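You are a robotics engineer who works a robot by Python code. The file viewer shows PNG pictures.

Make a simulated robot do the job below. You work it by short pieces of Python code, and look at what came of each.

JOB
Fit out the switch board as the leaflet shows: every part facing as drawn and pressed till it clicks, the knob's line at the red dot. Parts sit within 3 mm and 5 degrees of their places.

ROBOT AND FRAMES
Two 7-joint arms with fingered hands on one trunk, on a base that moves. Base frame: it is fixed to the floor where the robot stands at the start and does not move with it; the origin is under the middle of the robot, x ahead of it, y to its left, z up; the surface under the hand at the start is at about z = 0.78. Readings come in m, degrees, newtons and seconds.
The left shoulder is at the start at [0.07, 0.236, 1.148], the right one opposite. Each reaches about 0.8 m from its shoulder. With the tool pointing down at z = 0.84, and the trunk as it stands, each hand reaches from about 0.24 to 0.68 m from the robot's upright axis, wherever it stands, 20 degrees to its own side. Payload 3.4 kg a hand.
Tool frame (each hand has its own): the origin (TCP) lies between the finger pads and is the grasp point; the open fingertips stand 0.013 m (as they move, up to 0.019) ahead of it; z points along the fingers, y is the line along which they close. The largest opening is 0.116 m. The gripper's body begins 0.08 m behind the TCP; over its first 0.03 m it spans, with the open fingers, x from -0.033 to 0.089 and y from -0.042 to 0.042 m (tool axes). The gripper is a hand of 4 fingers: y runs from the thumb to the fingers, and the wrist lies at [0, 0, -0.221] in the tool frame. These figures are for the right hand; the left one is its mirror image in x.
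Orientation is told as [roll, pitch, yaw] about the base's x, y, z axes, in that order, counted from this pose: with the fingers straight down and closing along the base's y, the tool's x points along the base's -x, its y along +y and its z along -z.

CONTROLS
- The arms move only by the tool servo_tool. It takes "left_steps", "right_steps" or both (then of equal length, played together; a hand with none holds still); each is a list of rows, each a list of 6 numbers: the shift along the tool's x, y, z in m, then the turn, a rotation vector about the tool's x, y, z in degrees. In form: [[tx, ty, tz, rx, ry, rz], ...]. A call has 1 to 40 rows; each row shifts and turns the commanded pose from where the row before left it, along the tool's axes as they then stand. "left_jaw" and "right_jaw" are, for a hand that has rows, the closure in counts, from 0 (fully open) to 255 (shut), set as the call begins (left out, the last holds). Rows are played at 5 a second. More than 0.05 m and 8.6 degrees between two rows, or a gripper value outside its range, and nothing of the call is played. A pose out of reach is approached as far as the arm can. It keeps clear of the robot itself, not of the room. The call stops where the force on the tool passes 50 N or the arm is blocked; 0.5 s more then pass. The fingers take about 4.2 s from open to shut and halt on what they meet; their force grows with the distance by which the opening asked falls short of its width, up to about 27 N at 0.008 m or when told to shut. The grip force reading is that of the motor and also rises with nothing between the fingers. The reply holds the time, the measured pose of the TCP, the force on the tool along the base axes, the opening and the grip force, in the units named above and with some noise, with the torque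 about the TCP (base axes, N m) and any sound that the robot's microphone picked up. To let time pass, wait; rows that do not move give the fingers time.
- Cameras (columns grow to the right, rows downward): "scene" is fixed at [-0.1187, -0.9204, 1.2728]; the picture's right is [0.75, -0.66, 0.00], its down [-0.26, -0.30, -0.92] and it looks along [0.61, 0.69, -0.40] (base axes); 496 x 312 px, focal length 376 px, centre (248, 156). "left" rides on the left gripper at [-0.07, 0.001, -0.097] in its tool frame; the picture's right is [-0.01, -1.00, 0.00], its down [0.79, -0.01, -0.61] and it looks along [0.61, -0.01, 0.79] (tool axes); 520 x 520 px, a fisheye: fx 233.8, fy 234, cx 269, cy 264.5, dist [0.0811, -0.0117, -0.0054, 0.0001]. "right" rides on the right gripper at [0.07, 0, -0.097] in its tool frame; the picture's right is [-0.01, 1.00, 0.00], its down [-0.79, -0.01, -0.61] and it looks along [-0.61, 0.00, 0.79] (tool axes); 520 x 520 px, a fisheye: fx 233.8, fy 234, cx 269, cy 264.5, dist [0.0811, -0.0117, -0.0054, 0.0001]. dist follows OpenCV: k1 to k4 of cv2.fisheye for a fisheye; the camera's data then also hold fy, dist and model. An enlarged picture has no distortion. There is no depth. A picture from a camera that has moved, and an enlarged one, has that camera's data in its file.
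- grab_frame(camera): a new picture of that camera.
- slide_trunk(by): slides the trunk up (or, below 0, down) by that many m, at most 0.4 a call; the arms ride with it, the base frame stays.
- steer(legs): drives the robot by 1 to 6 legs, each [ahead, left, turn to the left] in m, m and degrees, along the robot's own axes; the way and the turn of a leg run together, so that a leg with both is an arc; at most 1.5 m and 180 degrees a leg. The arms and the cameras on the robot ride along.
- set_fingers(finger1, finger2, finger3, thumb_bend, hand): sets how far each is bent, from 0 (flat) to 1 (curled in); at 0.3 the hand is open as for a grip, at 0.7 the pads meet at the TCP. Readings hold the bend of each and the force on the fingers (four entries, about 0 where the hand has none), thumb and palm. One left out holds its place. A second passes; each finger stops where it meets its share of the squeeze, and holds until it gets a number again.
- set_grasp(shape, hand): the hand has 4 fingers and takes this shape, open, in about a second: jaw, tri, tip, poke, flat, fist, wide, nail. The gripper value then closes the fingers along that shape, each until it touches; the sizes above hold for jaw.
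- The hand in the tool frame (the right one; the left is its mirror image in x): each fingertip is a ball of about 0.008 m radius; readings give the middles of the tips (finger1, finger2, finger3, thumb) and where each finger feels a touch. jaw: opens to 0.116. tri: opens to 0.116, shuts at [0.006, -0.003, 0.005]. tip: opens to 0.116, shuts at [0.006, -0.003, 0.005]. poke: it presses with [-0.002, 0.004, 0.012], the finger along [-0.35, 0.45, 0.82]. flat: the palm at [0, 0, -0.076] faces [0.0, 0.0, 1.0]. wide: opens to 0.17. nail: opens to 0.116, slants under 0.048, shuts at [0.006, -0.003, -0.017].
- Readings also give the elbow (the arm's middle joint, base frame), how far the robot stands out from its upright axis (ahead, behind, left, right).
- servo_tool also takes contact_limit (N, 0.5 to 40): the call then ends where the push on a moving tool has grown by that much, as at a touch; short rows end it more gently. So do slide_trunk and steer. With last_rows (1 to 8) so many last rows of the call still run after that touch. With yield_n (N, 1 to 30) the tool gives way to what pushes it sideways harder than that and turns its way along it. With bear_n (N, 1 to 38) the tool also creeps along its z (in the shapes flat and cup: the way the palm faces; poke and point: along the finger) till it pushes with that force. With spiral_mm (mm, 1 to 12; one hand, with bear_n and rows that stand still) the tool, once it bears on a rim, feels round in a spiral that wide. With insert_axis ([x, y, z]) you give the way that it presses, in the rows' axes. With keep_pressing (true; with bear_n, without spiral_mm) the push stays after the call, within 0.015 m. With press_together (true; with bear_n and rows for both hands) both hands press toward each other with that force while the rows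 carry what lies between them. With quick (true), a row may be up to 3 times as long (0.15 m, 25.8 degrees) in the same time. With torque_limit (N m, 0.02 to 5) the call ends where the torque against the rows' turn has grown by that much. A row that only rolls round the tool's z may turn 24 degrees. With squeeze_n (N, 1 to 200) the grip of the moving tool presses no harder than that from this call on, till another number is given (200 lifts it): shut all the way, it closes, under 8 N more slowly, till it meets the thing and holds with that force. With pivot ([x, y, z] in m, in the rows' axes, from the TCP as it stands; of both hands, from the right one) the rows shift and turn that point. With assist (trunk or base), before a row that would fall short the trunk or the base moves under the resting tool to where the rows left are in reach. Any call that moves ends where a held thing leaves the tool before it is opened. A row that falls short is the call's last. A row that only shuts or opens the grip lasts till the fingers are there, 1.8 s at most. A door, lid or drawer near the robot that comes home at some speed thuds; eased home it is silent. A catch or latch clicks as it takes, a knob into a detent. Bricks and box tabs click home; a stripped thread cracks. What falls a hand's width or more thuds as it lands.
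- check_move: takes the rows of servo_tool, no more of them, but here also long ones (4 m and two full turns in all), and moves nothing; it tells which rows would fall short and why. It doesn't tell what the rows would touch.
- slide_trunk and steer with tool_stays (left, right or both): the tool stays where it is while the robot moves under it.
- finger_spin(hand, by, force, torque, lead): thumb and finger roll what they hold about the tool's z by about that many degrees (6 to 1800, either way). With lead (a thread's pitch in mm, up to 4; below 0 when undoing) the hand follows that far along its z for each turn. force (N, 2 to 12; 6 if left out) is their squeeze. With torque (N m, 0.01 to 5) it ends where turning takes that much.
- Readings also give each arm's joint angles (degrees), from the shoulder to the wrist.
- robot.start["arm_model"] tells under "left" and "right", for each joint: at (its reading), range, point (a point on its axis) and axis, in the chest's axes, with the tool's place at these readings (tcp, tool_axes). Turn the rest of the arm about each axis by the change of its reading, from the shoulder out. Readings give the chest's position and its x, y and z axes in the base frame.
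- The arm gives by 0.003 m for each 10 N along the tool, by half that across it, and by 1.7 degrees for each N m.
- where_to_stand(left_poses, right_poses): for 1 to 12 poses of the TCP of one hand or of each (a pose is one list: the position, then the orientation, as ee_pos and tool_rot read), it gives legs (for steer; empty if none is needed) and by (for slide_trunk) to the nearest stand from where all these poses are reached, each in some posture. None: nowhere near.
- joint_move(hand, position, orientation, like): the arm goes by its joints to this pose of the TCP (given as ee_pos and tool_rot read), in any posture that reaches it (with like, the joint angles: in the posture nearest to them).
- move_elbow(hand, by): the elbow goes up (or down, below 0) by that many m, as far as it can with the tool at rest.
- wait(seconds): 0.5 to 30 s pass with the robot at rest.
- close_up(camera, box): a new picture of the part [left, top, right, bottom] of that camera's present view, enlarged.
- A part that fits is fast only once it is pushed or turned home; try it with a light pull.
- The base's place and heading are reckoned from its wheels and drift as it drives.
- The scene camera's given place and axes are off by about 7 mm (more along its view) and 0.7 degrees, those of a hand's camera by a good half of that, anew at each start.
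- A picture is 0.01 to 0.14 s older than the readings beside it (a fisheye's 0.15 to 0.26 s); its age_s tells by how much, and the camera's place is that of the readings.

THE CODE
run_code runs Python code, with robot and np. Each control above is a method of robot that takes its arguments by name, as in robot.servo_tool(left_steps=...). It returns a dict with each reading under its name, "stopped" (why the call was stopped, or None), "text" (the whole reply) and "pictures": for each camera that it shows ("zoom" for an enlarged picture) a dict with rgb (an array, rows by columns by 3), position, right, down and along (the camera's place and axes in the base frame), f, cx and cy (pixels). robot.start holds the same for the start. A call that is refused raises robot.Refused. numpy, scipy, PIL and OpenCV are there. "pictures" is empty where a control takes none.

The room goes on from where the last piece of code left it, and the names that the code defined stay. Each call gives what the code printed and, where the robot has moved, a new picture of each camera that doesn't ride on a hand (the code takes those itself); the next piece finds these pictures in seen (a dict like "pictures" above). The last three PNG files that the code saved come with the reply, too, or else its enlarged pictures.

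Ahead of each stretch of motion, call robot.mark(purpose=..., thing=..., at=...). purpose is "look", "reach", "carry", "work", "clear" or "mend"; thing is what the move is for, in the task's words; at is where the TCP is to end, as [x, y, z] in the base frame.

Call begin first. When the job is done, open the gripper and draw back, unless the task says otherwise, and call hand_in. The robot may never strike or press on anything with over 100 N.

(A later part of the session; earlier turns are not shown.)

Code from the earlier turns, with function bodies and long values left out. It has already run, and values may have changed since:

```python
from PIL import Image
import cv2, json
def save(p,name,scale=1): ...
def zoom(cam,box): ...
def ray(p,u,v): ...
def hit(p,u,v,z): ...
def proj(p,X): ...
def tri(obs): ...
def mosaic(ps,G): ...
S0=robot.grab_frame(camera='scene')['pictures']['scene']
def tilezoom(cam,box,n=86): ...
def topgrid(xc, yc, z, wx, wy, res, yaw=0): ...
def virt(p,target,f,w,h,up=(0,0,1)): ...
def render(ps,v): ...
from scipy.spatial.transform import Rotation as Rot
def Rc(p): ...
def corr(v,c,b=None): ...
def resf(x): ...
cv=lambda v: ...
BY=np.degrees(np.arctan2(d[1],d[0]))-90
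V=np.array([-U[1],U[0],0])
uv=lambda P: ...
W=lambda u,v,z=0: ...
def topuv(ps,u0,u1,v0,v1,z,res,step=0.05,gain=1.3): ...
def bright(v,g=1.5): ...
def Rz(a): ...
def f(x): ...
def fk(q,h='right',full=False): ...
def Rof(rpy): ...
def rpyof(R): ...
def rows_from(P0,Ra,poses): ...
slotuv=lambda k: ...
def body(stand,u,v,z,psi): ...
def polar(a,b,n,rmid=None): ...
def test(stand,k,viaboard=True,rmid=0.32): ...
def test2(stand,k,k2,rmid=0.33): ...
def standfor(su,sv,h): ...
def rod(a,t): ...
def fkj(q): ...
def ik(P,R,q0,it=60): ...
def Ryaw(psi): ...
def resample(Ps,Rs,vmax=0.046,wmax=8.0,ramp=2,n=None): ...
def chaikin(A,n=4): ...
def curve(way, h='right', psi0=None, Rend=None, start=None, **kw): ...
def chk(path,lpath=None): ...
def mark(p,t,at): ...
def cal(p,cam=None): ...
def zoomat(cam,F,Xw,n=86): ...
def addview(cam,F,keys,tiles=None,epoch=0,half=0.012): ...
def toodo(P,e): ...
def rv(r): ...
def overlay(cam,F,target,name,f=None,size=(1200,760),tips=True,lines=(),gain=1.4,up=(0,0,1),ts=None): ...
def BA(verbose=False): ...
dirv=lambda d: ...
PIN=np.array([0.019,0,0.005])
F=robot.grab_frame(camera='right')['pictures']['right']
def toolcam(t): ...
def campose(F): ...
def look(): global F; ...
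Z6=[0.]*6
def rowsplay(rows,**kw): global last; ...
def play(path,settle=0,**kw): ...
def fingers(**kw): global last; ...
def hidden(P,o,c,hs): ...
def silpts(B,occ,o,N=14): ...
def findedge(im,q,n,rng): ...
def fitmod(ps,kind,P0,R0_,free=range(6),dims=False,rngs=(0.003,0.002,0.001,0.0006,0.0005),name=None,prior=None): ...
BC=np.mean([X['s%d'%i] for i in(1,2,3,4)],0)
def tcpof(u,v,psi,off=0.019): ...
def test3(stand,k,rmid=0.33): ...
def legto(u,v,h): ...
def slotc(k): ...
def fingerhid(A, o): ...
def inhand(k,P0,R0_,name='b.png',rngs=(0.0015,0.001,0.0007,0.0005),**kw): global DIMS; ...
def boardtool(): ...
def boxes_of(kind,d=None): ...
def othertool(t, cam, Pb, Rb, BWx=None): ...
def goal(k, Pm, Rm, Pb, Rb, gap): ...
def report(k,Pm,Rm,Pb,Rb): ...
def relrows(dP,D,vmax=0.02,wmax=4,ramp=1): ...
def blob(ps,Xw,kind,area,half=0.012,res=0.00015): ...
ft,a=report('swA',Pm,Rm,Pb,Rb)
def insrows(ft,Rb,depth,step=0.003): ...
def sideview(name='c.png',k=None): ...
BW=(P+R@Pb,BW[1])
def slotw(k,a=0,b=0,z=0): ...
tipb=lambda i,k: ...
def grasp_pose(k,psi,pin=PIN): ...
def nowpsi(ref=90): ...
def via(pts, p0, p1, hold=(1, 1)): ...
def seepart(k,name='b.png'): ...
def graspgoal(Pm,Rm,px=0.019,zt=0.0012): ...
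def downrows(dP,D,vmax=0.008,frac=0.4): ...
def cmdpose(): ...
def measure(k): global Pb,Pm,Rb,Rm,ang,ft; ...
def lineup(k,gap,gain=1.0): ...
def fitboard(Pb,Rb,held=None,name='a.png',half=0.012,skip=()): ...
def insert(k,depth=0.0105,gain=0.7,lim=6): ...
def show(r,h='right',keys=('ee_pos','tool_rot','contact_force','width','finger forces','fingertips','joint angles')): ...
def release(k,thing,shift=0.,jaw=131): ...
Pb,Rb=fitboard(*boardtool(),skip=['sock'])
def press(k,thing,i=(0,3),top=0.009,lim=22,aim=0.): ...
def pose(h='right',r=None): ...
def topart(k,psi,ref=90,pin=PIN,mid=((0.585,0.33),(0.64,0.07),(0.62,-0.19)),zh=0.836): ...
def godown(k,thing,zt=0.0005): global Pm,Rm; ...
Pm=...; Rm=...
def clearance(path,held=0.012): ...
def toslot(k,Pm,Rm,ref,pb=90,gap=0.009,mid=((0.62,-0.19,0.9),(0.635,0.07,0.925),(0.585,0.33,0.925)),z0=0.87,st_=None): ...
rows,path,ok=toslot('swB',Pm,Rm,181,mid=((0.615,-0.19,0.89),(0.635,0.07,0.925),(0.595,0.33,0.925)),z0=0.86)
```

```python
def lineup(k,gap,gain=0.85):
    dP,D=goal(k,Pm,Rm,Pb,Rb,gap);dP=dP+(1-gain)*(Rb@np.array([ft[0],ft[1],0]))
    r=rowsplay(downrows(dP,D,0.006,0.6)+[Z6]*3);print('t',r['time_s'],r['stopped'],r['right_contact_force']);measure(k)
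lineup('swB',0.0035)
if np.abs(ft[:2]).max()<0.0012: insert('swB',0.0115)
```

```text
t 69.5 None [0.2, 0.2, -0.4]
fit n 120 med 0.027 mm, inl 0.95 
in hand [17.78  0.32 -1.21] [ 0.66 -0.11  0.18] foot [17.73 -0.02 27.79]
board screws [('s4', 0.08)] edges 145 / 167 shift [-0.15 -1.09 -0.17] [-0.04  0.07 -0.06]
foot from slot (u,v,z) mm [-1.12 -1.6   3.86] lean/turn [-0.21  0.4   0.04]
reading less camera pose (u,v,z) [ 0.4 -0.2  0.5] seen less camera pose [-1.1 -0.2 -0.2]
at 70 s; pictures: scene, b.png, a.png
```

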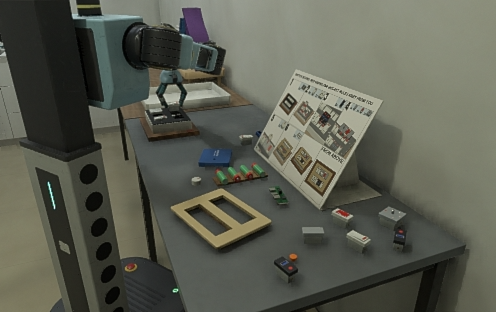

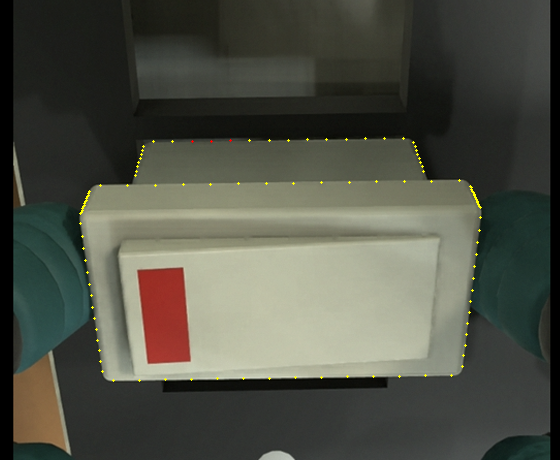

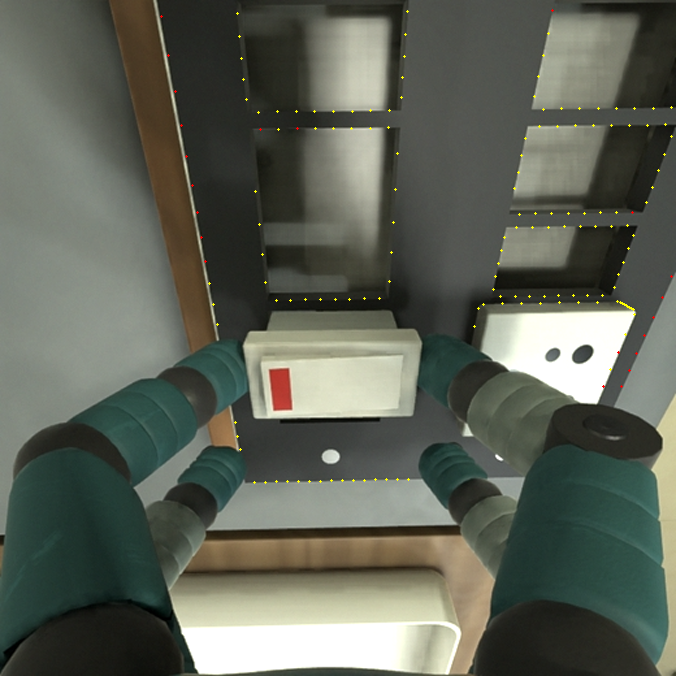

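```python
def cmdfoot(k):
    Pc,Rcm=cmdpose();f=BW[1].T@(Pc+Rcm@(Pm-Rm[:,2]*0.029)-slotw(k));print('commanded foot',np.round(f*1e3,2));return f
cf=cmdfoot('swB')
insert('swB',0.0115,gain=0.7,lim=4)
cf=cmdfoot('swB')
```

```text
commanded foot [ 0.62 -1.86  2.52]
t 71.7 stopped: stopped in row 7 (right hand): the force on the tool changed by as much as  | heard: None
  ee_pos [0.6332, 0.371, 0.8572]; contact_force [-2.2, 0.2, -1.0]; finger forces [4.4, 0.0, 0.1, 0.1, 2.5, 0.0]
fit n 105 med 0.067 mm, inl 0.75 
in hand [17.64  1.74 -2.86] [2.69 3.6  0.06] foot [19.46  0.38 26.05]
board screws [('s4', 0.09)] edges 141 / 164 shift [ 0.27 -1.08 -0.32] [ 0.   -0.01  0.02]
foot from slot (u,v,z) mm [ 0.21 -1.77 -6.87] lean/turn [-3.9  -1.44  0.19]
reading less camera pose (u,v,z) [ 0.7  0.2 -0.2] seen less camera pose [-1.1  0.3 -0.3]
commanded foot [ 1.33 -2.38 -6.72]
at 72 s; pictures: scene, b.png, a.png, c.png
```

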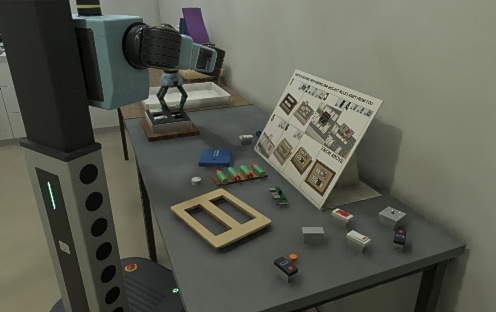

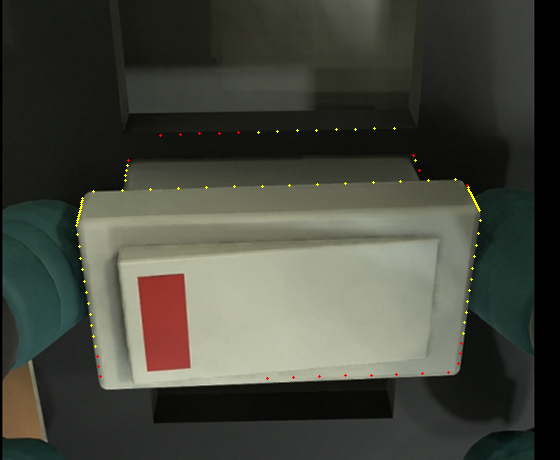

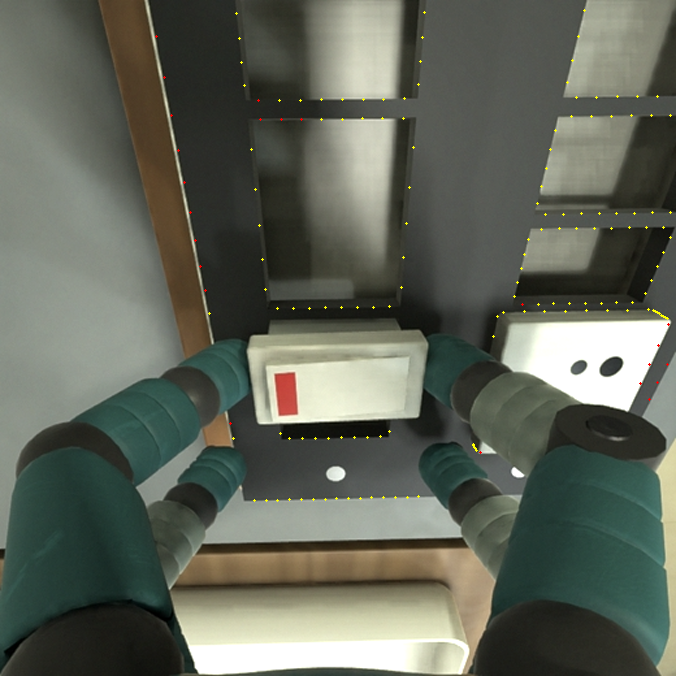

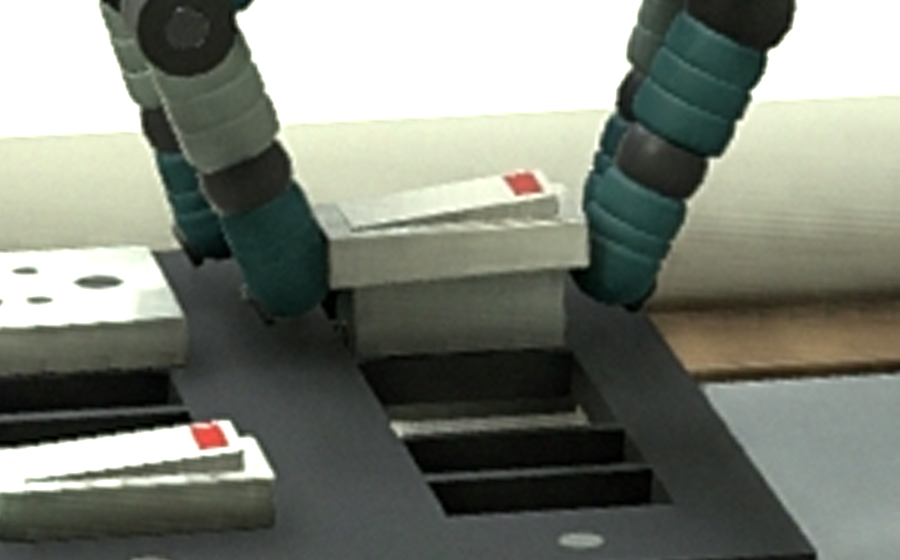

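```python
r=rowsplay([list(Rb@np.array([-0.001,0,-0.0015]))+[0,0,0],list(Rb@np.array([0,0,-0.002]))+[0,0,0]],contact_limit=6);show(r,keys=('ee_pos','contact_force','finger forces'))
def release(k,thing,shift=0.,jaw=131,extra=0.):
    up=0.0175-Pm[2]+extra;P,R=pose();mark('clear',thing,P+[0,0,up]);w=np.degrees(Rot.from_matrix(R.T@Ryaw(90*round(nowpsi(180)/90))).as_rotvec())
    r=rowsplay([Z6]*3+[[0,0,-up*.3,0,0,0],[0,0,-up*.45,*(w/2)],[0,shift*0.35,-up*.25,*(w/2)]]+[[0,shift*0.65,0,0,0,0]]*(shift!=0),right_jaw=jaw);show(r,keys=('ee_pos','contact_force','width'))
release('swB','switch',shift=-0.008,extra=0.002)
mark('work','switch',pose()[0]-[0,0,0.013])
r=fingers(finger1=0.70);show(r)
Pb,Rb=fitboard(*boardtool(),skip=['swB']);print(tipb(0,'swB'),tipb(3,'swB'));sideview(k='swB')
```

```text
t 72.7 stopped:  | heard: None
  ee_pos [0.6311, 0.371, 0.8542]; contact_force [0.1, 1.6, 0.7]; finger forces [0.9, 0.0, 0.0, 0.0, 0.1, 0.0]
t 74.8 stopped:  | heard: None
  ee_pos [0.6385, 0.3679, 0.8768]; contact_force [0.0, 0.4, 0.0]; width 0.0563
t 76.2 stopped:  | heard: None
  ee_pos [0.6368, 0.3691, 0.878]; tool_rot [-0.4, -0.2, 70.4]; contact_force [-1.2, 0.7, 1.8]; width 0.0434; finger forces [2.8, 0.1, 0.0, 0.0, 0.0, 0.0]; fingertips [[0.0185, 0.0228, 0.0067], [-0.0192, 0.0358, 0.0046], [-0.019, -0.037, 0.0041], [0.0189, -0.0355, 0.005]]; joint angles [75.9, -5.0, -81.9, 69.9, -106.8, 93.5, 108.8]
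board screws [('s4', 0.26)] edges 154 / 177 shift [ 0.65  0.27 -0.39] [-0.05  0.07  0.03]
[-15.8  -0.6  32.3] [42.5 -0.9 34.3]
at 76 s; pictures: scene, a.png, c.png
```

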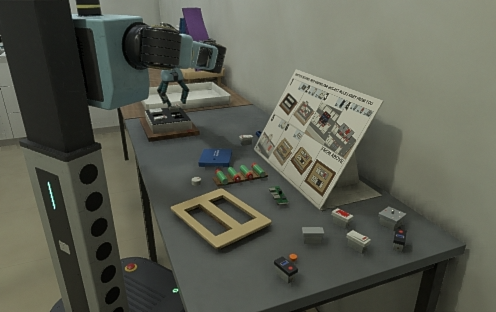

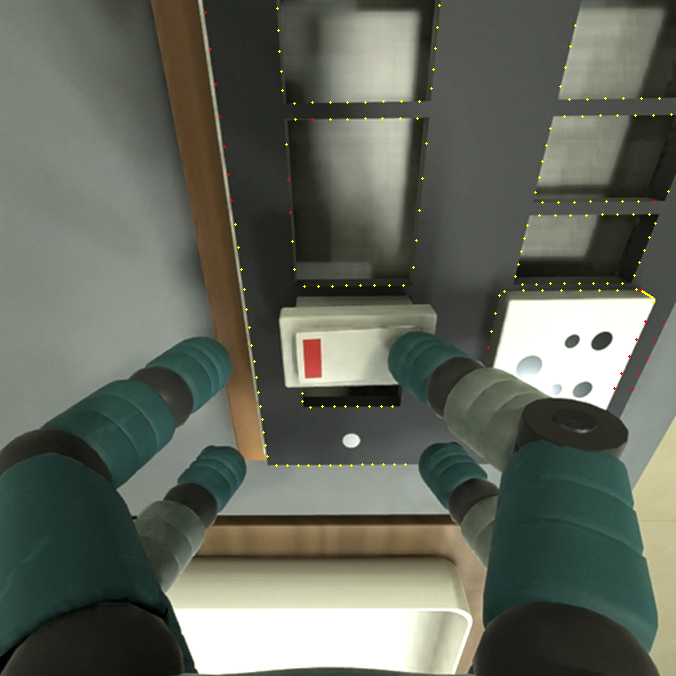

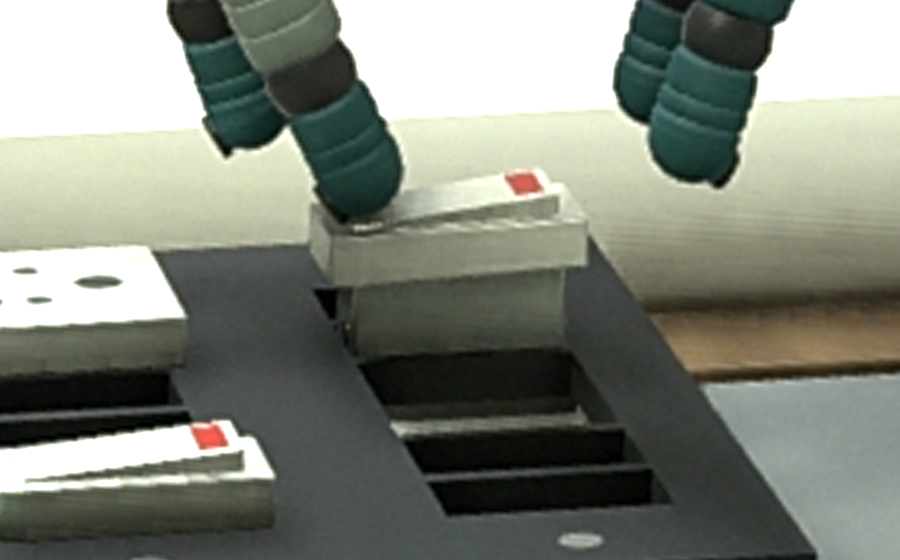

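```python
r=rowsplay([[0,0,-0.005,0,0,0],Z6,Z6]);show(r)
if r['right_fingertips'][0][1]>0.012: r=fingers(finger1=0.70);show(r)
Pb,Rb=fitboard(*boardtool(),skip=['swB']);print(tipb(0,'swB'),tipb(3,'swB'));sideview(k='swB')
```

```text
t 77.3 stopped:  | heard: None
  ee_pos [0.6376, 0.3695, 0.8828]; tool_rot [-0.4, -0.2, 70.3]; contact_force [-0.4, 0.3, 1.1]; width 0.0375; finger forces [1.8, 0.0, 0.0, 0.0, 0.0, 0.1]; fingertips [[0.0192, 0.0165, 0.0067], [-0.0192, 0.0358, 0.0046], [-0.019, -0.037, 0.0041], [0.0189, -0.0355, 0.005]]; joint angles [76.4, -5.0, -81.5, 70.1, -106.5, 94.0, 108.9]
t 78.6 stopped:  | heard: None
  ee_pos [0.6376, 0.3695, 0.8831]; tool_rot [-0.3, -0.1, 70.3]; contact_force [-2.1, 1.2, 2.1]; width 0.0328; finger forces [3.5, 0.0, 0.0, 0.0, 0.1, 0.0]; fingertips [[0.02, 0.0126, 0.0062], [-0.0192, 0.0358, 0.0046], [-0.019, -0.037, 0.0041], [0.0189, -0.0355, 0.005]]; joint angles [76.4, -5.0, -81.5, 69.9, -106.4, 94.0, 108.8]
board screws [('s4', 0.16)] edges 162 / 184 shift [-0.09 -0.69 -0.01] [-0.01  0.02  0.1 ]
[-5.8 -2.1 38.5] [42.3 -0.9 39.9]
at 79 s; pictures: scene, a.png, c.png
```

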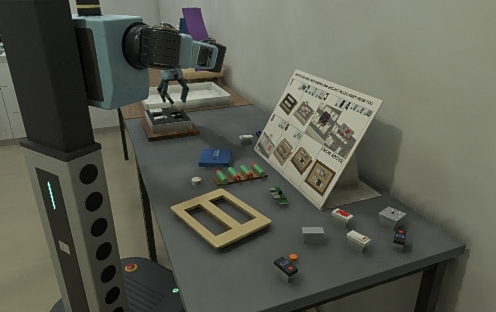

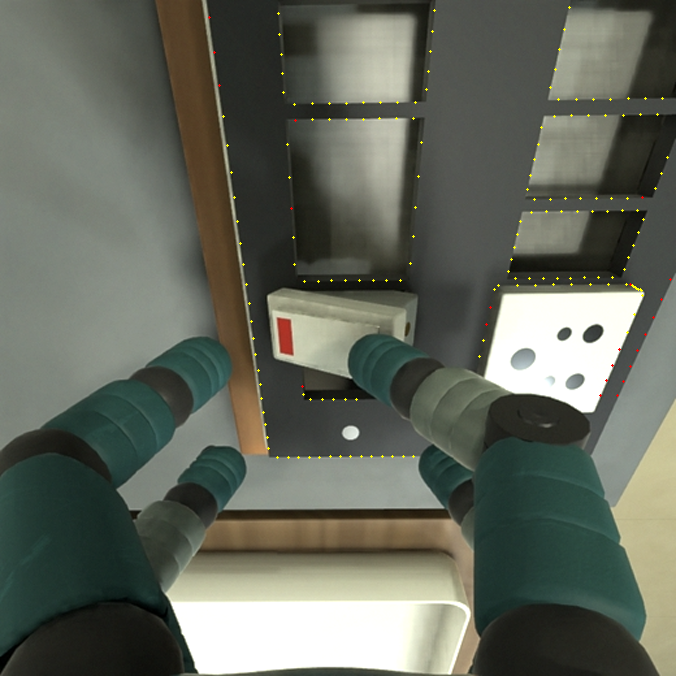

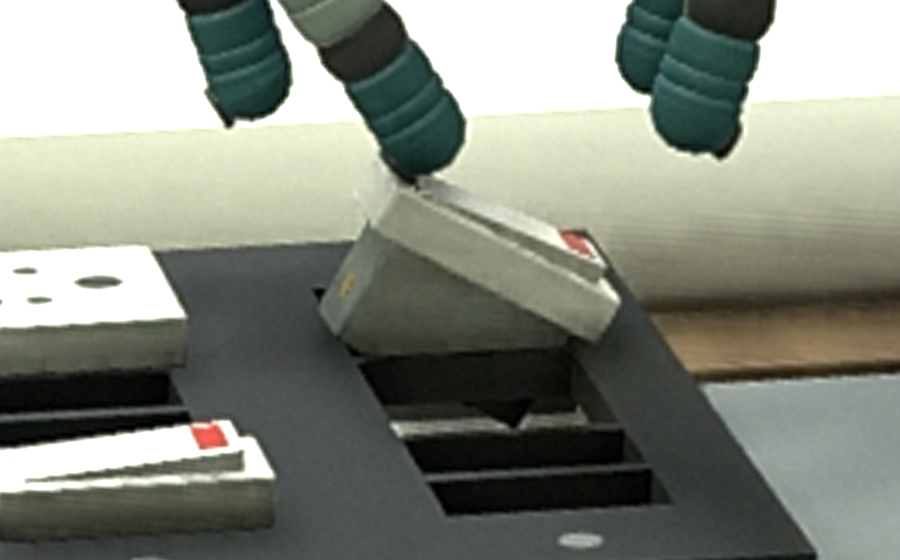

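```python
def inboard(t,Pb,Rb):
    w=dict(t);w['position']=Rb.T@(t['position']-Pb)
    for kk in('right','down','along'): w[kk]=Rb.T@t[kk]
    return w
def sceneboard(k):
    c=inboard(cal(zoomat('scene',S0,BC+[0,0,0.015])),BC-[0,0,0.0003],Rz(BY));return render([c],virt(c,slotc(k)+[0,0,0.01],7000,600,500))
def wire(p,k,P,R,name,s=2):
    im=cv2.resize((p['rgb']*1.6).clip(0,255).astype(np.uint8),None,fx=s,fy=s)
    for c,hs,_ in boxes_of(k)[0]:
        for ax in range(3):
            for sj in(-1,1):
                for sk in(-1,1):
                    e=np.zeros(3);e[(ax+1)%3]=sj;e[(ax+2)%3]=sk;a=e.copy();a[ax]=1;b=e.copy();b[ax]=-1
                    cv2.line(im,*[tuple(int(x) for x in proj(p,P+R@(c+hs*w))*s) for w in(a,b)],(255,255,0),1,cv2.LINE_AA)
    Image.fromarray(im).save(name)
sv_=sceneboard('swB');hv=inboard(toolcam(zoom('right',[190,150,340,300])),Pb,Rb)
Pq,Rq=fitmod([sv_,hv],'swB',slotc('swB')+[0.008,0,0.019],Rot.from_euler('y',31,degrees=True).as_matrix(),rngs=(0.003,0.002,0.0015,0.001,0.0007),name='b.png')
print((Pq-slotc('swB'))*1e3,Rot.from_matrix(Rq).as_euler('xyz',degrees=True));wire(sv_,'swB',Pq,Rq,'c.png',1.5)
```

```text
fit n 207 med 0.081 mm, inl 0.75 
[ 8.6511 -0.4107 19.6192] [ 0.3255 30.2047  0.4478]
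at 79 s; pictures: b.png, c.png
```

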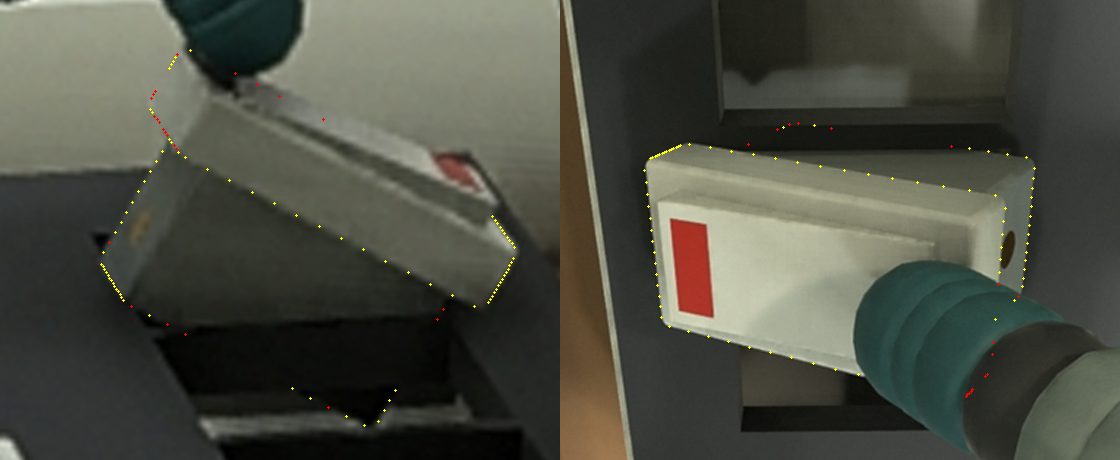

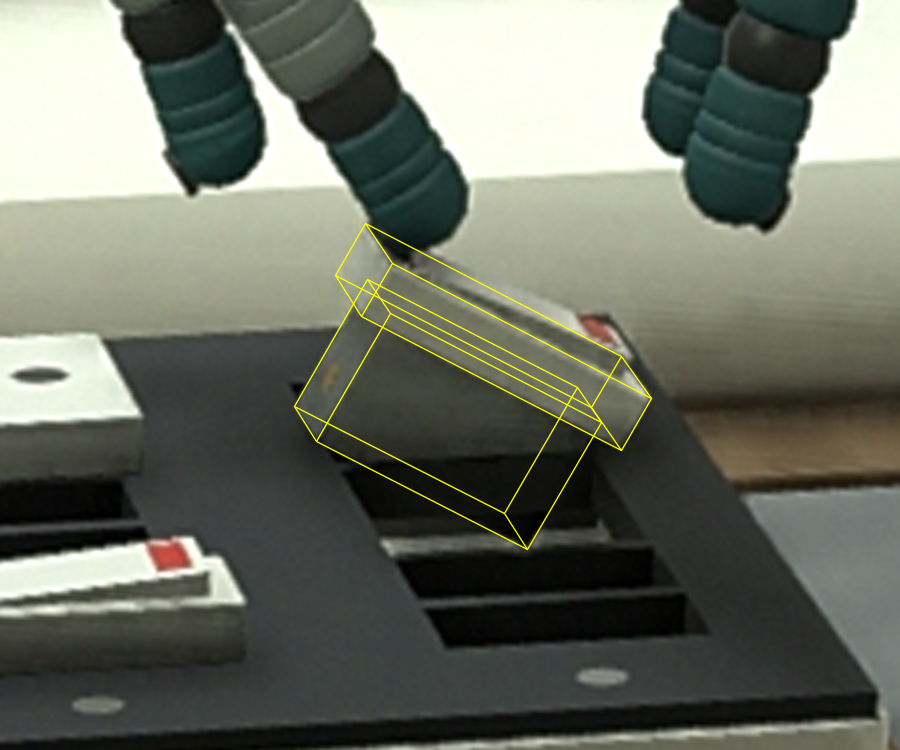

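```python
st_=cmdpose();Rt=rod(V,np.radians(30))@Ryaw(180);w=Rot.from_matrix(st_[1].T@Rt).as_rotvec()
p0=st_[0]+st_[1]@PIN;p1=p0+[0,0,0.013];p2=slotw('swB',0.022,0,0.050);p3=slotw('swB',0.015,0,0.0346)
Rs=[st_[1]@rv(w*t) for t in np.linspace(0,1,30)];Ps=[p1+(p2-p1)*t-R_@PIN for t,R_ in zip(np.linspace(0,1,30),Rs)]
path=[(p1-st_[1]@PIN,st_[1])]+resample(Ps,Rs,ramp=1)+resample([Ps[-1],p3-Rt@PIN],[Rt,Rt],vmax=0.012,ramp=1)
rows=rows_from(*st_,path);t=robot.check_move(right_steps=rows+[[0,0,0.02,0,0,0]])['text'].split('\n')[0];print(len(rows),t)
if t.startswith('every'):
    mark('mend','switch',slotw('swB',0.005,0,0.0173)-Rt@PIN);r=rowsplay(rows+[Z6]*3,right_jaw=181,squeeze_n=20);show(r)
    Pb,Rb=fitboard(*boardtool(),skip=['swB'])
    sv_=sceneboard('swB');hv=inboard(toolcam(zoom('right',[190,130,340,280])),Pb,Rb)
    Pq,Rq=fitmod([sv_,hv],'swB',Pq,Rq,rngs=(0.003,0.002,0.0015,0.001,0.0007),name='b.png')
    print((Pq-slotc('swB'))*1e3,Rot.from_matrix(Rq).as_euler('xyz',degrees=True),(Pb+Rb@Pq)*1e3)
```

```text
17 every row is in reach
t 82.7 stopped:  | heard: None
  ee_pos [0.6253, 0.3565, 0.8861]; tool_rot [0.3, -30.3, 160.0]; contact_force [0.6, -0.2, 0.6]; width 0.0326; finger forces [0.0, 0.0, 0.1, 0.1, 0.0, 0.0]; fingertips [[0.0188, 0.0252, 0.005], [-0.0186, 0.025, 0.0057], [-0.0194, -0.0248, 0.0053], [0.0192, -0.0257, 0.0056]]; joint angles [70.6, 0.7, -72.5, 60.6, -85.1, 93.3, 3.7]
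board screws [('s2', 0.25), ('s4', 0.09)] edges 165 / 197 shift [ 0.32 -0.67  0.39] [ 0.06 -0.03 -0.03]
fit n 203 med 0.059 mm, inl 0.78 
[ 7.9963 -0.0237 18.9044] [ 0.461  27.9155  0.0293] [22.3159 -0.0413 22.0359]
at 83 s; pictures: scene, a.png, b.png
```

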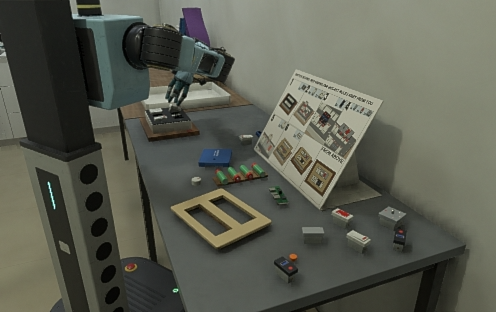

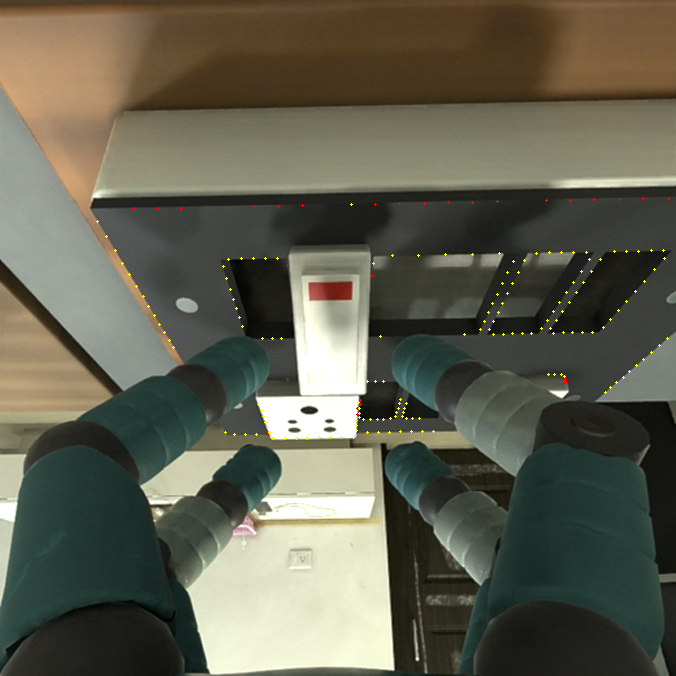

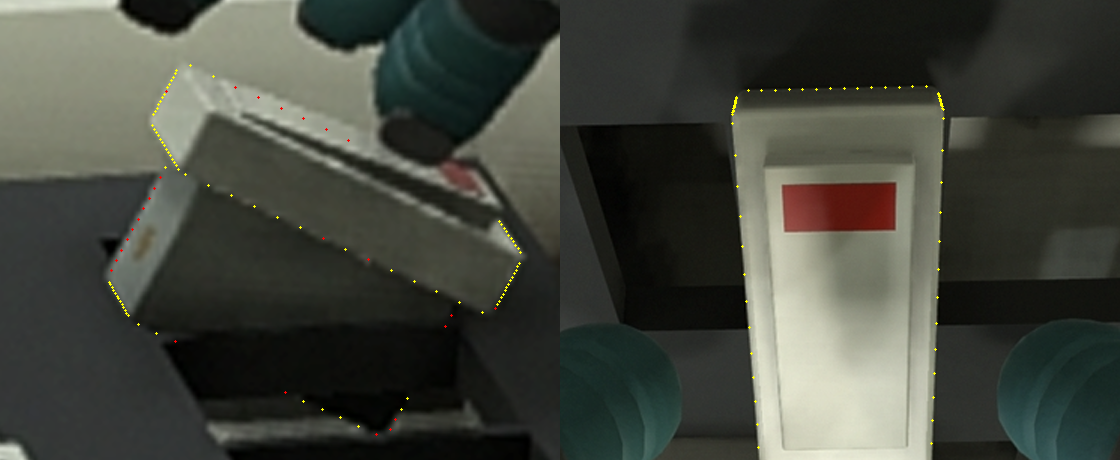

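```python
r=rowsplay([[0.0015,0,0.005,0,0,0],[0.0008,0,0.007,0,0,0],[0,0,0.005,0,0,0],[0,0,0.003,0,0,0],Z6,Z6],contact_limit=5);show(r)
Pb,Rb=fitboard(*boardtool(),skip=['swB']);c_=Pb+Rb@Pq;print(c_*1e3)
if r['stopped'] is None and abs(c_[1])<0.002 and -0.001<c_[2]<0.003:
    r=fingers(finger1=0.648-6.9*c_[1],thumb_bend=0.648+6.9*c_[1]);show(r);Pm,Rm=c_,Rb@Rq
sideview(k='swB')
```

```text
t 84.2 stopped:  | heard: None
  ee_pos [0.618, 0.3582, 0.8682]; tool_rot [0.3, -30.3, 159.9]; contact_force [-0.2, -0.9, -0.6]; width 0.0326; finger forces [0.1, 0.1, 0.0, 0.0, 0.0, 0.1]; fingertips [[0.0188, 0.0252, 0.005], [-0.0186, 0.025, 0.0057], [-0.0194, -0.0248, 0.0053], [0.0192, -0.0257, 0.0056]]; joint angles [68.9, 0.6, -73.6, 61.1, -86.0, 91.4, 3.7]
board screws [('s2', 0.32), ('s3', 0.02), ('s4', 0.03)] edges 139 / 168 shift [ 1.16 -1.3   1.13] [ 0.05 -0.    0.  ]
[20.1912 -0.5846  3.5777]
at 84 s; pictures: scene, a.png, c.png
```

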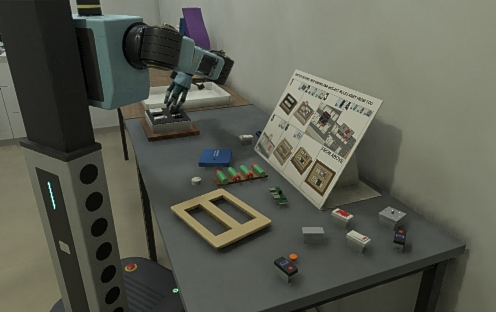

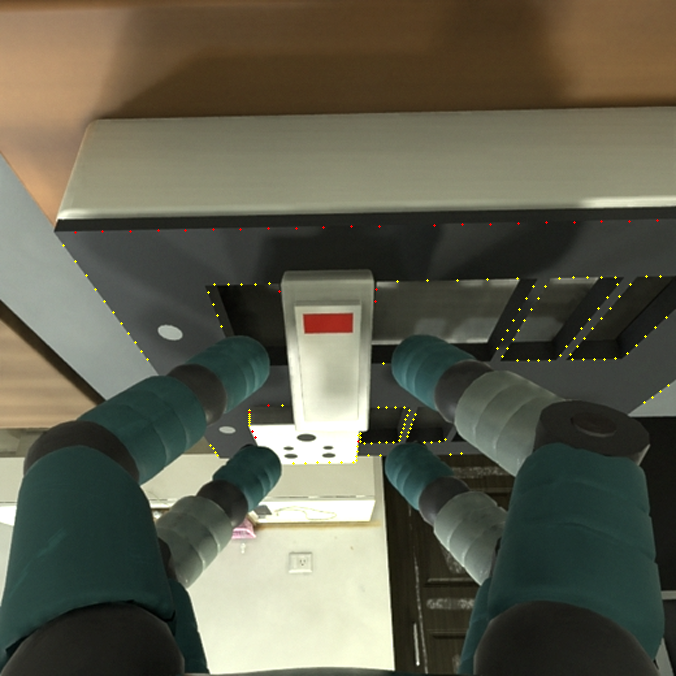

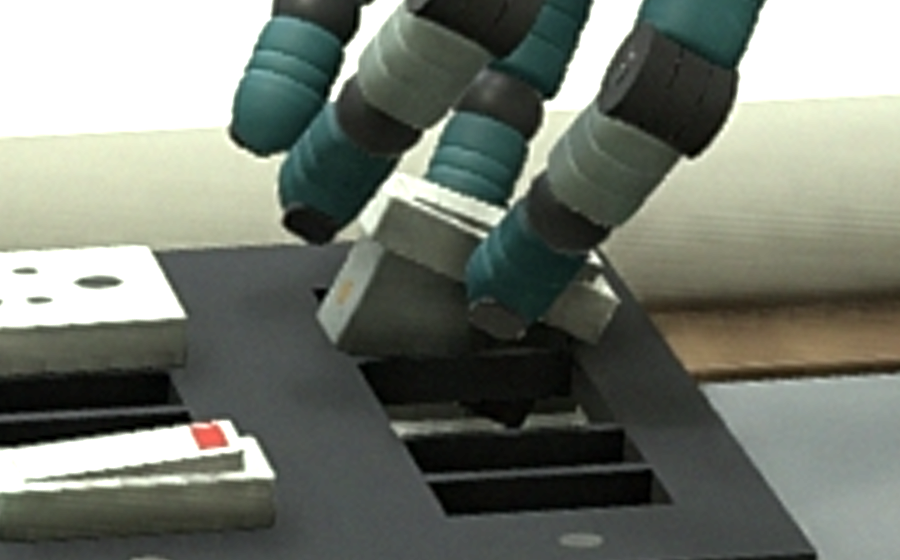

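```python
r=rowsplay([[0,-0.0003,0.002,0,0,0]])
r=fingers(finger1=0.65,thumb_bend=0.647);show(r);sideview('a.png','swB')
if min(r['right_finger forces'][0],r['right_finger forces'][4])>2.5:
    up=list(Rb[:,2]*0.005)+[0,0,0]
    r=rowsplay([up]*4+[Z6]*2,contact_limit=8);show(r)
    Pb,Rb=fitboard(*boardtool(),skip=['swB'],name='x.jpg');Pm=np.array([0.020,0,0.001]);Rm=Rb@Rq
    def twoview(k):
        global Pm,Rm,ft,ang
        q=proj(toolcam(F),Pm+[0,0,0.008]);hv=toolcam(zoom('right',[q[0]-70,q[1]-70,q[0]+70,q[1]+70]))
        c=othertool(zoomat('scene',S0,BC+[0,0,0.015]),'scene',Pb,Rb);sv_=render([c],virt(c,Pm,7000,600,500,up=Rb[:,2]))
        Pm,Rm=fitmod([sv_,hv],k,Pm,Rm,rngs=(0.003,0.002,0.0015,0.001,0.0007),name='b.png');print('in hand',Pm*1e3);ft,ang=report(k,Pm,Rm,Pb,Rb)
    twoview('swB')
```

```text
t 86.1 stopped:  | heard: None
  ee_pos [0.6172, 0.3575, 0.8672]; tool_rot [0.3, -30.3, 159.9]; contact_force [0.3, 0.8, -0.2]; width 0.0189; finger forces [5.9, 0.1, 0.0, 0.0, 6.0, 0.1]; fingertips [[0.0192, 0.017, 0.0049], [-0.0186, 0.025, 0.0057], [-0.0194, -0.0248, 0.0053], [0.0179, -0.0165, 0.0051]]; joint angles [68.6, 0.4, -73.8, 61.0, -86.2, 91.2, 3.7]
t 87.5 stopped:  | heard: None
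  ee_pos [0.6171, 0.3574, 0.8862]; tool_rot [0.2, -30.3, 159.9]; contact_force [0.3, -0.1, 0.5]; width 0.0189; finger forces [6.1, 0.0, 0.0, 0.0, 6.0, 0.0]; fingertips [[0.0192, 0.017, 0.0049], [-0.0186, 0.025, 0.0057], [-0.0194, -0.0248, 0.0053], [0.0194, -0.017, 0.0048]]; joint angles [70.2, 0.9, -72.8, 62.4, -85.2, 92.7, 5.2]
board screws [('s2', 0.35), ('s4', 0.05)] edges 144 / 171 shift [ 0.48 -0.27 -0.03] [ 0.04 -0.02  0.02]
fit n 214 med 0.064 mm, inl 0.71 
in hand [20.1798 -0.2034  0.0651]
foot from slot (u,v,z) mm [-4.34  0.03 11.95] lean/turn [ 1.06 27.32 -0.36]
at 88 s; pictures: scene, a.png, b.png
```

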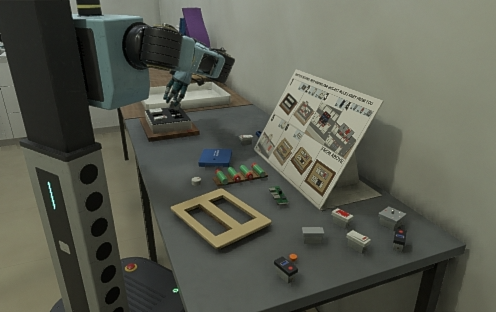

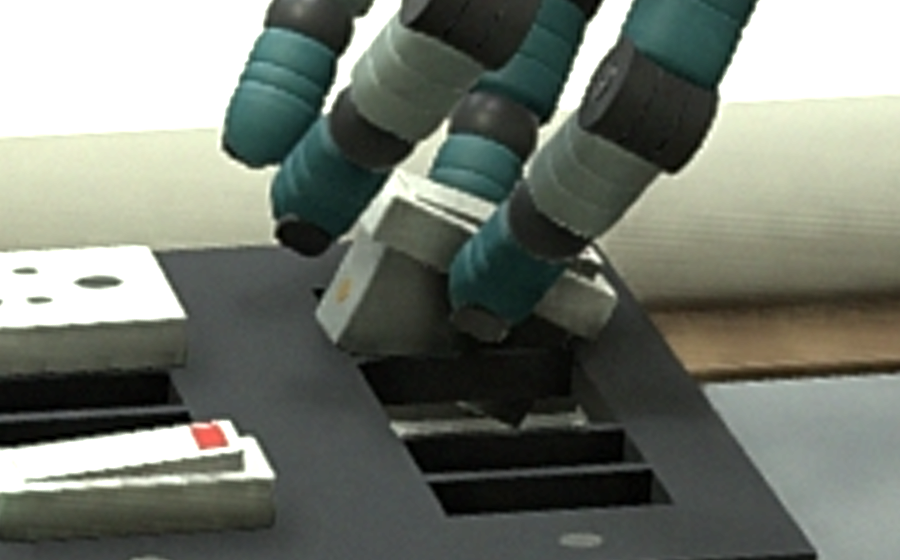

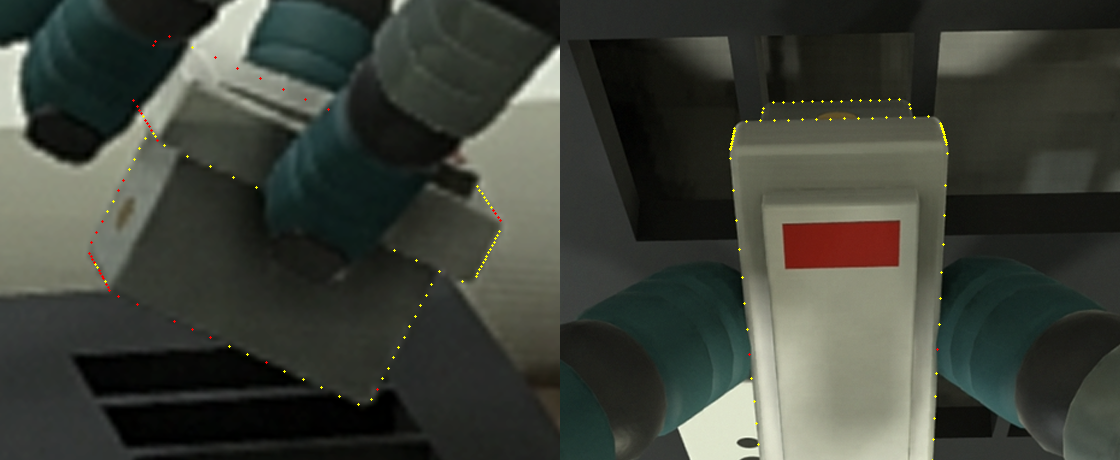

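```python
def pivotrows(k,gap,gain=1.0):
    dP,D=goal(k,Pm,Rm,Pb,Rb,gap);dP=dP+(1-gain)*(Rb@np.array([ft[0],ft[1],0]));f0=Pm-Rm[:,2]*0.029;f1=dP+D@f0;w=Rot.from_matrix(D).as_rotvec();ts=np.linspace(0,1,20)
    Rs=[rv(w*t) for t in ts];return rows_from(np.zeros(3),np.eye(3),resample([f0+(f1-f0)*t-R_@f0 for t,R_ in zip(ts,Rs)],Rs,vmax=0.01,wmax=6,ramp=2))
mark('mend','switch',slotw('swB',-0.02,0,0.017))
r=rowsplay(pivotrows('swB',0.005)+[Z6]*3);show(r)
Pb,Rb=fitboard(*boardtool(),held=('swB',Pm,Rm));twoview('swB');cf=cmdfoot('swB')
```

```text
t 89.6 stopped:  | heard: None
  ee_pos [0.6059, 0.3621, 0.8741]; tool_rot [1.1, -2.7, 160.1]; contact_force [0.2, -0.7, -0.1]; width 0.0188; finger forces [6.2, 0.1, 0.0, 0.0, 6.1, 0.0]; fingertips [[0.0192, 0.017, 0.0049], [-0.0186, 0.025, 0.0057], [-0.0194, -0.0248, 0.0053], [0.0194, -0.017, 0.0048]]; joint angles [76.9, -3.0, -85.0, 75.8, -101.2, 92.0, 23.7]
board screws [('s2', 0.2), ('s4', 0.08)] edges 143 / 176 shift [ 0.3  -0.72 -0.21] [-0.05 -0.06  0.1 ]
fit n 230 med 0.061 mm, inl 0.75 
in hand [20.2014 -0.2087  0.0543]
foot from slot (u,v,z) mm [-0.98 -0.57  5.17] lean/turn [0.15 0.05 0.07]
commanded foot [0.03 0.98 5.8 ]
at 90 s; pictures: scene, a.png, b.png
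```

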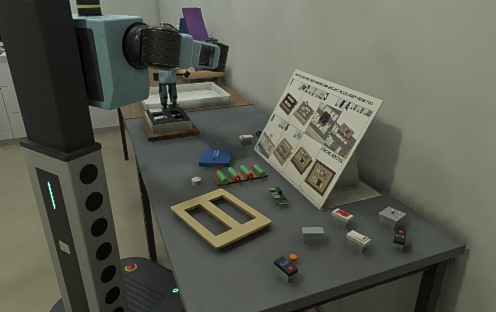

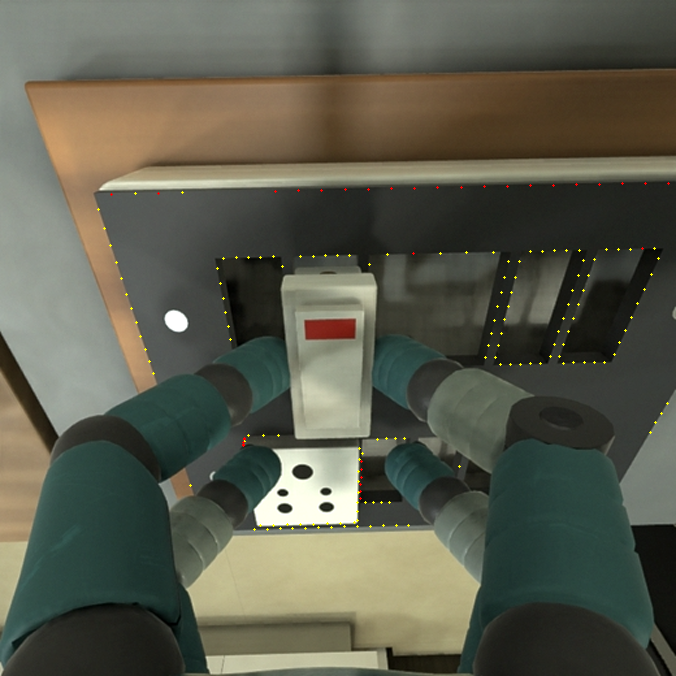

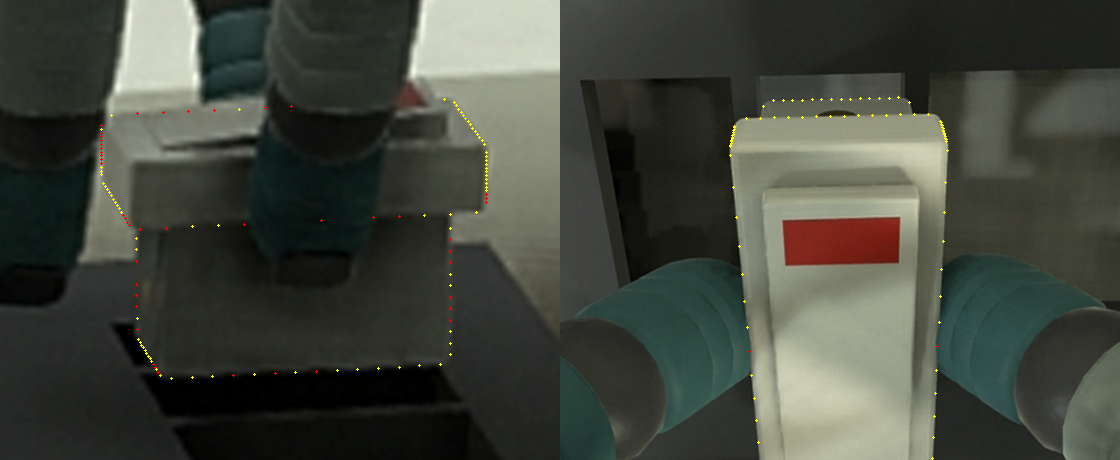

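```python
r=rowsplay(insrows(np.array([-0.0006,-0.0002,ft[2]]),Rb,0.004)+[Z6]*2,contact_limit=4);show(r)
Pm0,Rm0=Pm.copy(),Rm.copy()
Pb,Rb=fitboard(*boardtool(),held=('swB',Pm,Rm));print('as gripped:');f0,_=report('swB',Pm0,Rm0,Pb,Rb);twoview('swB');print(r.get('right_mean force'))
```

```text
t 91.2 stopped:  | heard: None
  ee_pos [0.607, 0.3635, 0.865]; tool_rot [1.1, -2.7, 160.1]; contact_force [2.0, -1.0, 3.6]; width 0.0187; finger forces [7.0, 0.0, 0.0, 0.0, 6.7, 0.0]; fingertips [[0.0192, 0.017, 0.0049], [-0.0186, 0.025, 0.0057], [-0.0194, -0.0248, 0.0053], [0.0194, -0.017, 0.0048]]; joint angles [76.4, -3.3, -85.7, 74.8, -101.8, 91.2, 23.2]
board screws [('s2', 0.23), ('s4', 0.05)] edges 123 / 164 shift [ 0.86 -0.43  0.49] [-0.02  0.01 -0.01]
as gripped:
foot from slot (u,v,z) mm [-0.06  0.65 -2.48] lean/turn [ 0.2  -0.05  0.07]
fit n 202 med 0.061 mm, inl 0.69 
in hand [20.9672 -0.2044 -0.4992]
foot from slot (u,v,z) mm [-0.82  0.84 -1.91] lean/turn [ 0.58  3.01 -0.06]
[1.65, -1.19, 2.63]
at 91 s; pictures: scene, a.png, b.png
```

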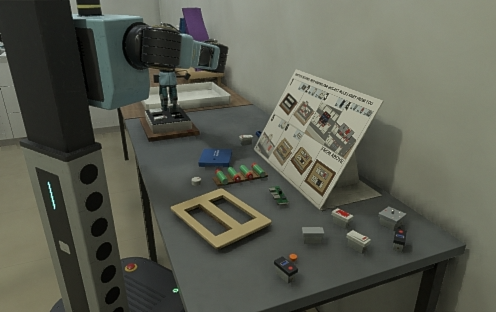

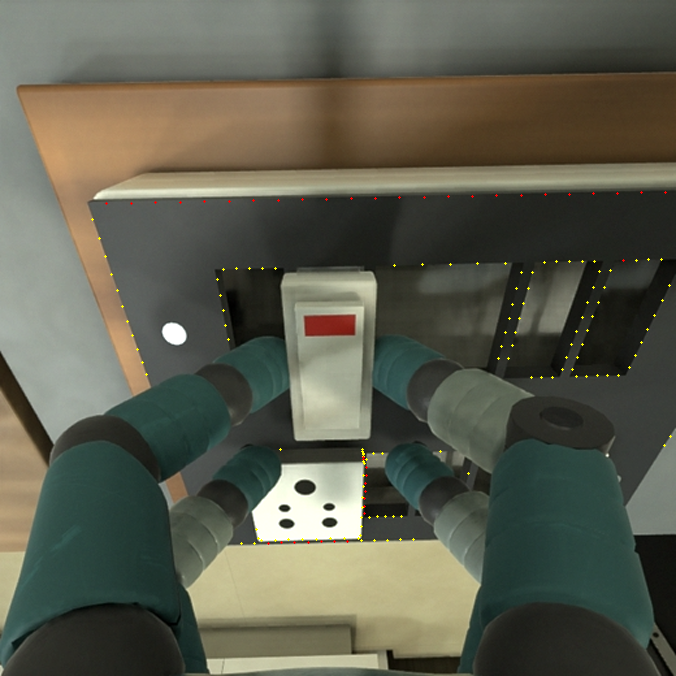

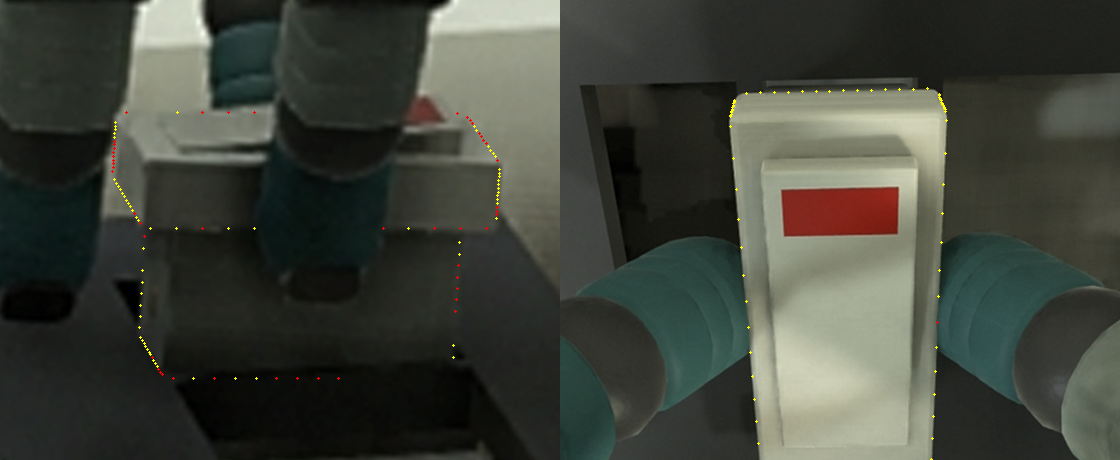

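```python
rows=pivotrows('swB',ft[2]+0.0003,gain=1.0);rows[0][0]+=0.0003;print(np.round(rows,4))
r=rowsplay(rows+[Z6]*3);show(r);print(r.get('right_mean force'))
Pb,Rb=fitboard(*boardtool(),held=('swB',Pm,Rm));twoview('swB')
```

```text
[[-0.      0.0003  0.0004 -0.2856  1.505   0.0111]
 [-0.0003  0.0003  0.0004 -0.2856  1.505   0.0111]]
t 92.8 stopped:  | heard: None
  ee_pos [0.6056, 0.3618, 0.863]; tool_rot [1.4, 0.5, 160.0]; contact_force [-0.3, 0.1, -0.5]; width 0.0194; finger forces [3.2, 0.0, 0.0, 0.0, 3.5, 0.1]; fingertips [[0.0192, 0.017, 0.0049], [-0.0186, 0.025, 0.0057], [-0.0194, -0.0248, 0.0053], [0.0187, -0.018, 0.0052]]; joint angles [76.9, -4.1, -87.1, 75.8, -103.4, 91.7, 25.3]
[1.12, 0.48, 0.88]
board screws [('s2', 0.24), ('s4', 0.07)] edges 135 / 164 shift [1.08 0.44 0.34] [-0.03 -0.03  0.03]
fit n 195 med 0.043 mm, inl 0.75 
in hand [20.6522 -0.2377 -0.0103]
foot from slot (u,v,z) mm [-0.11 -0.02 -3.89] lean/turn [ 0.7  -1.96 -0.01]
at 93 s; pictures: scene, a.png, b.png
```

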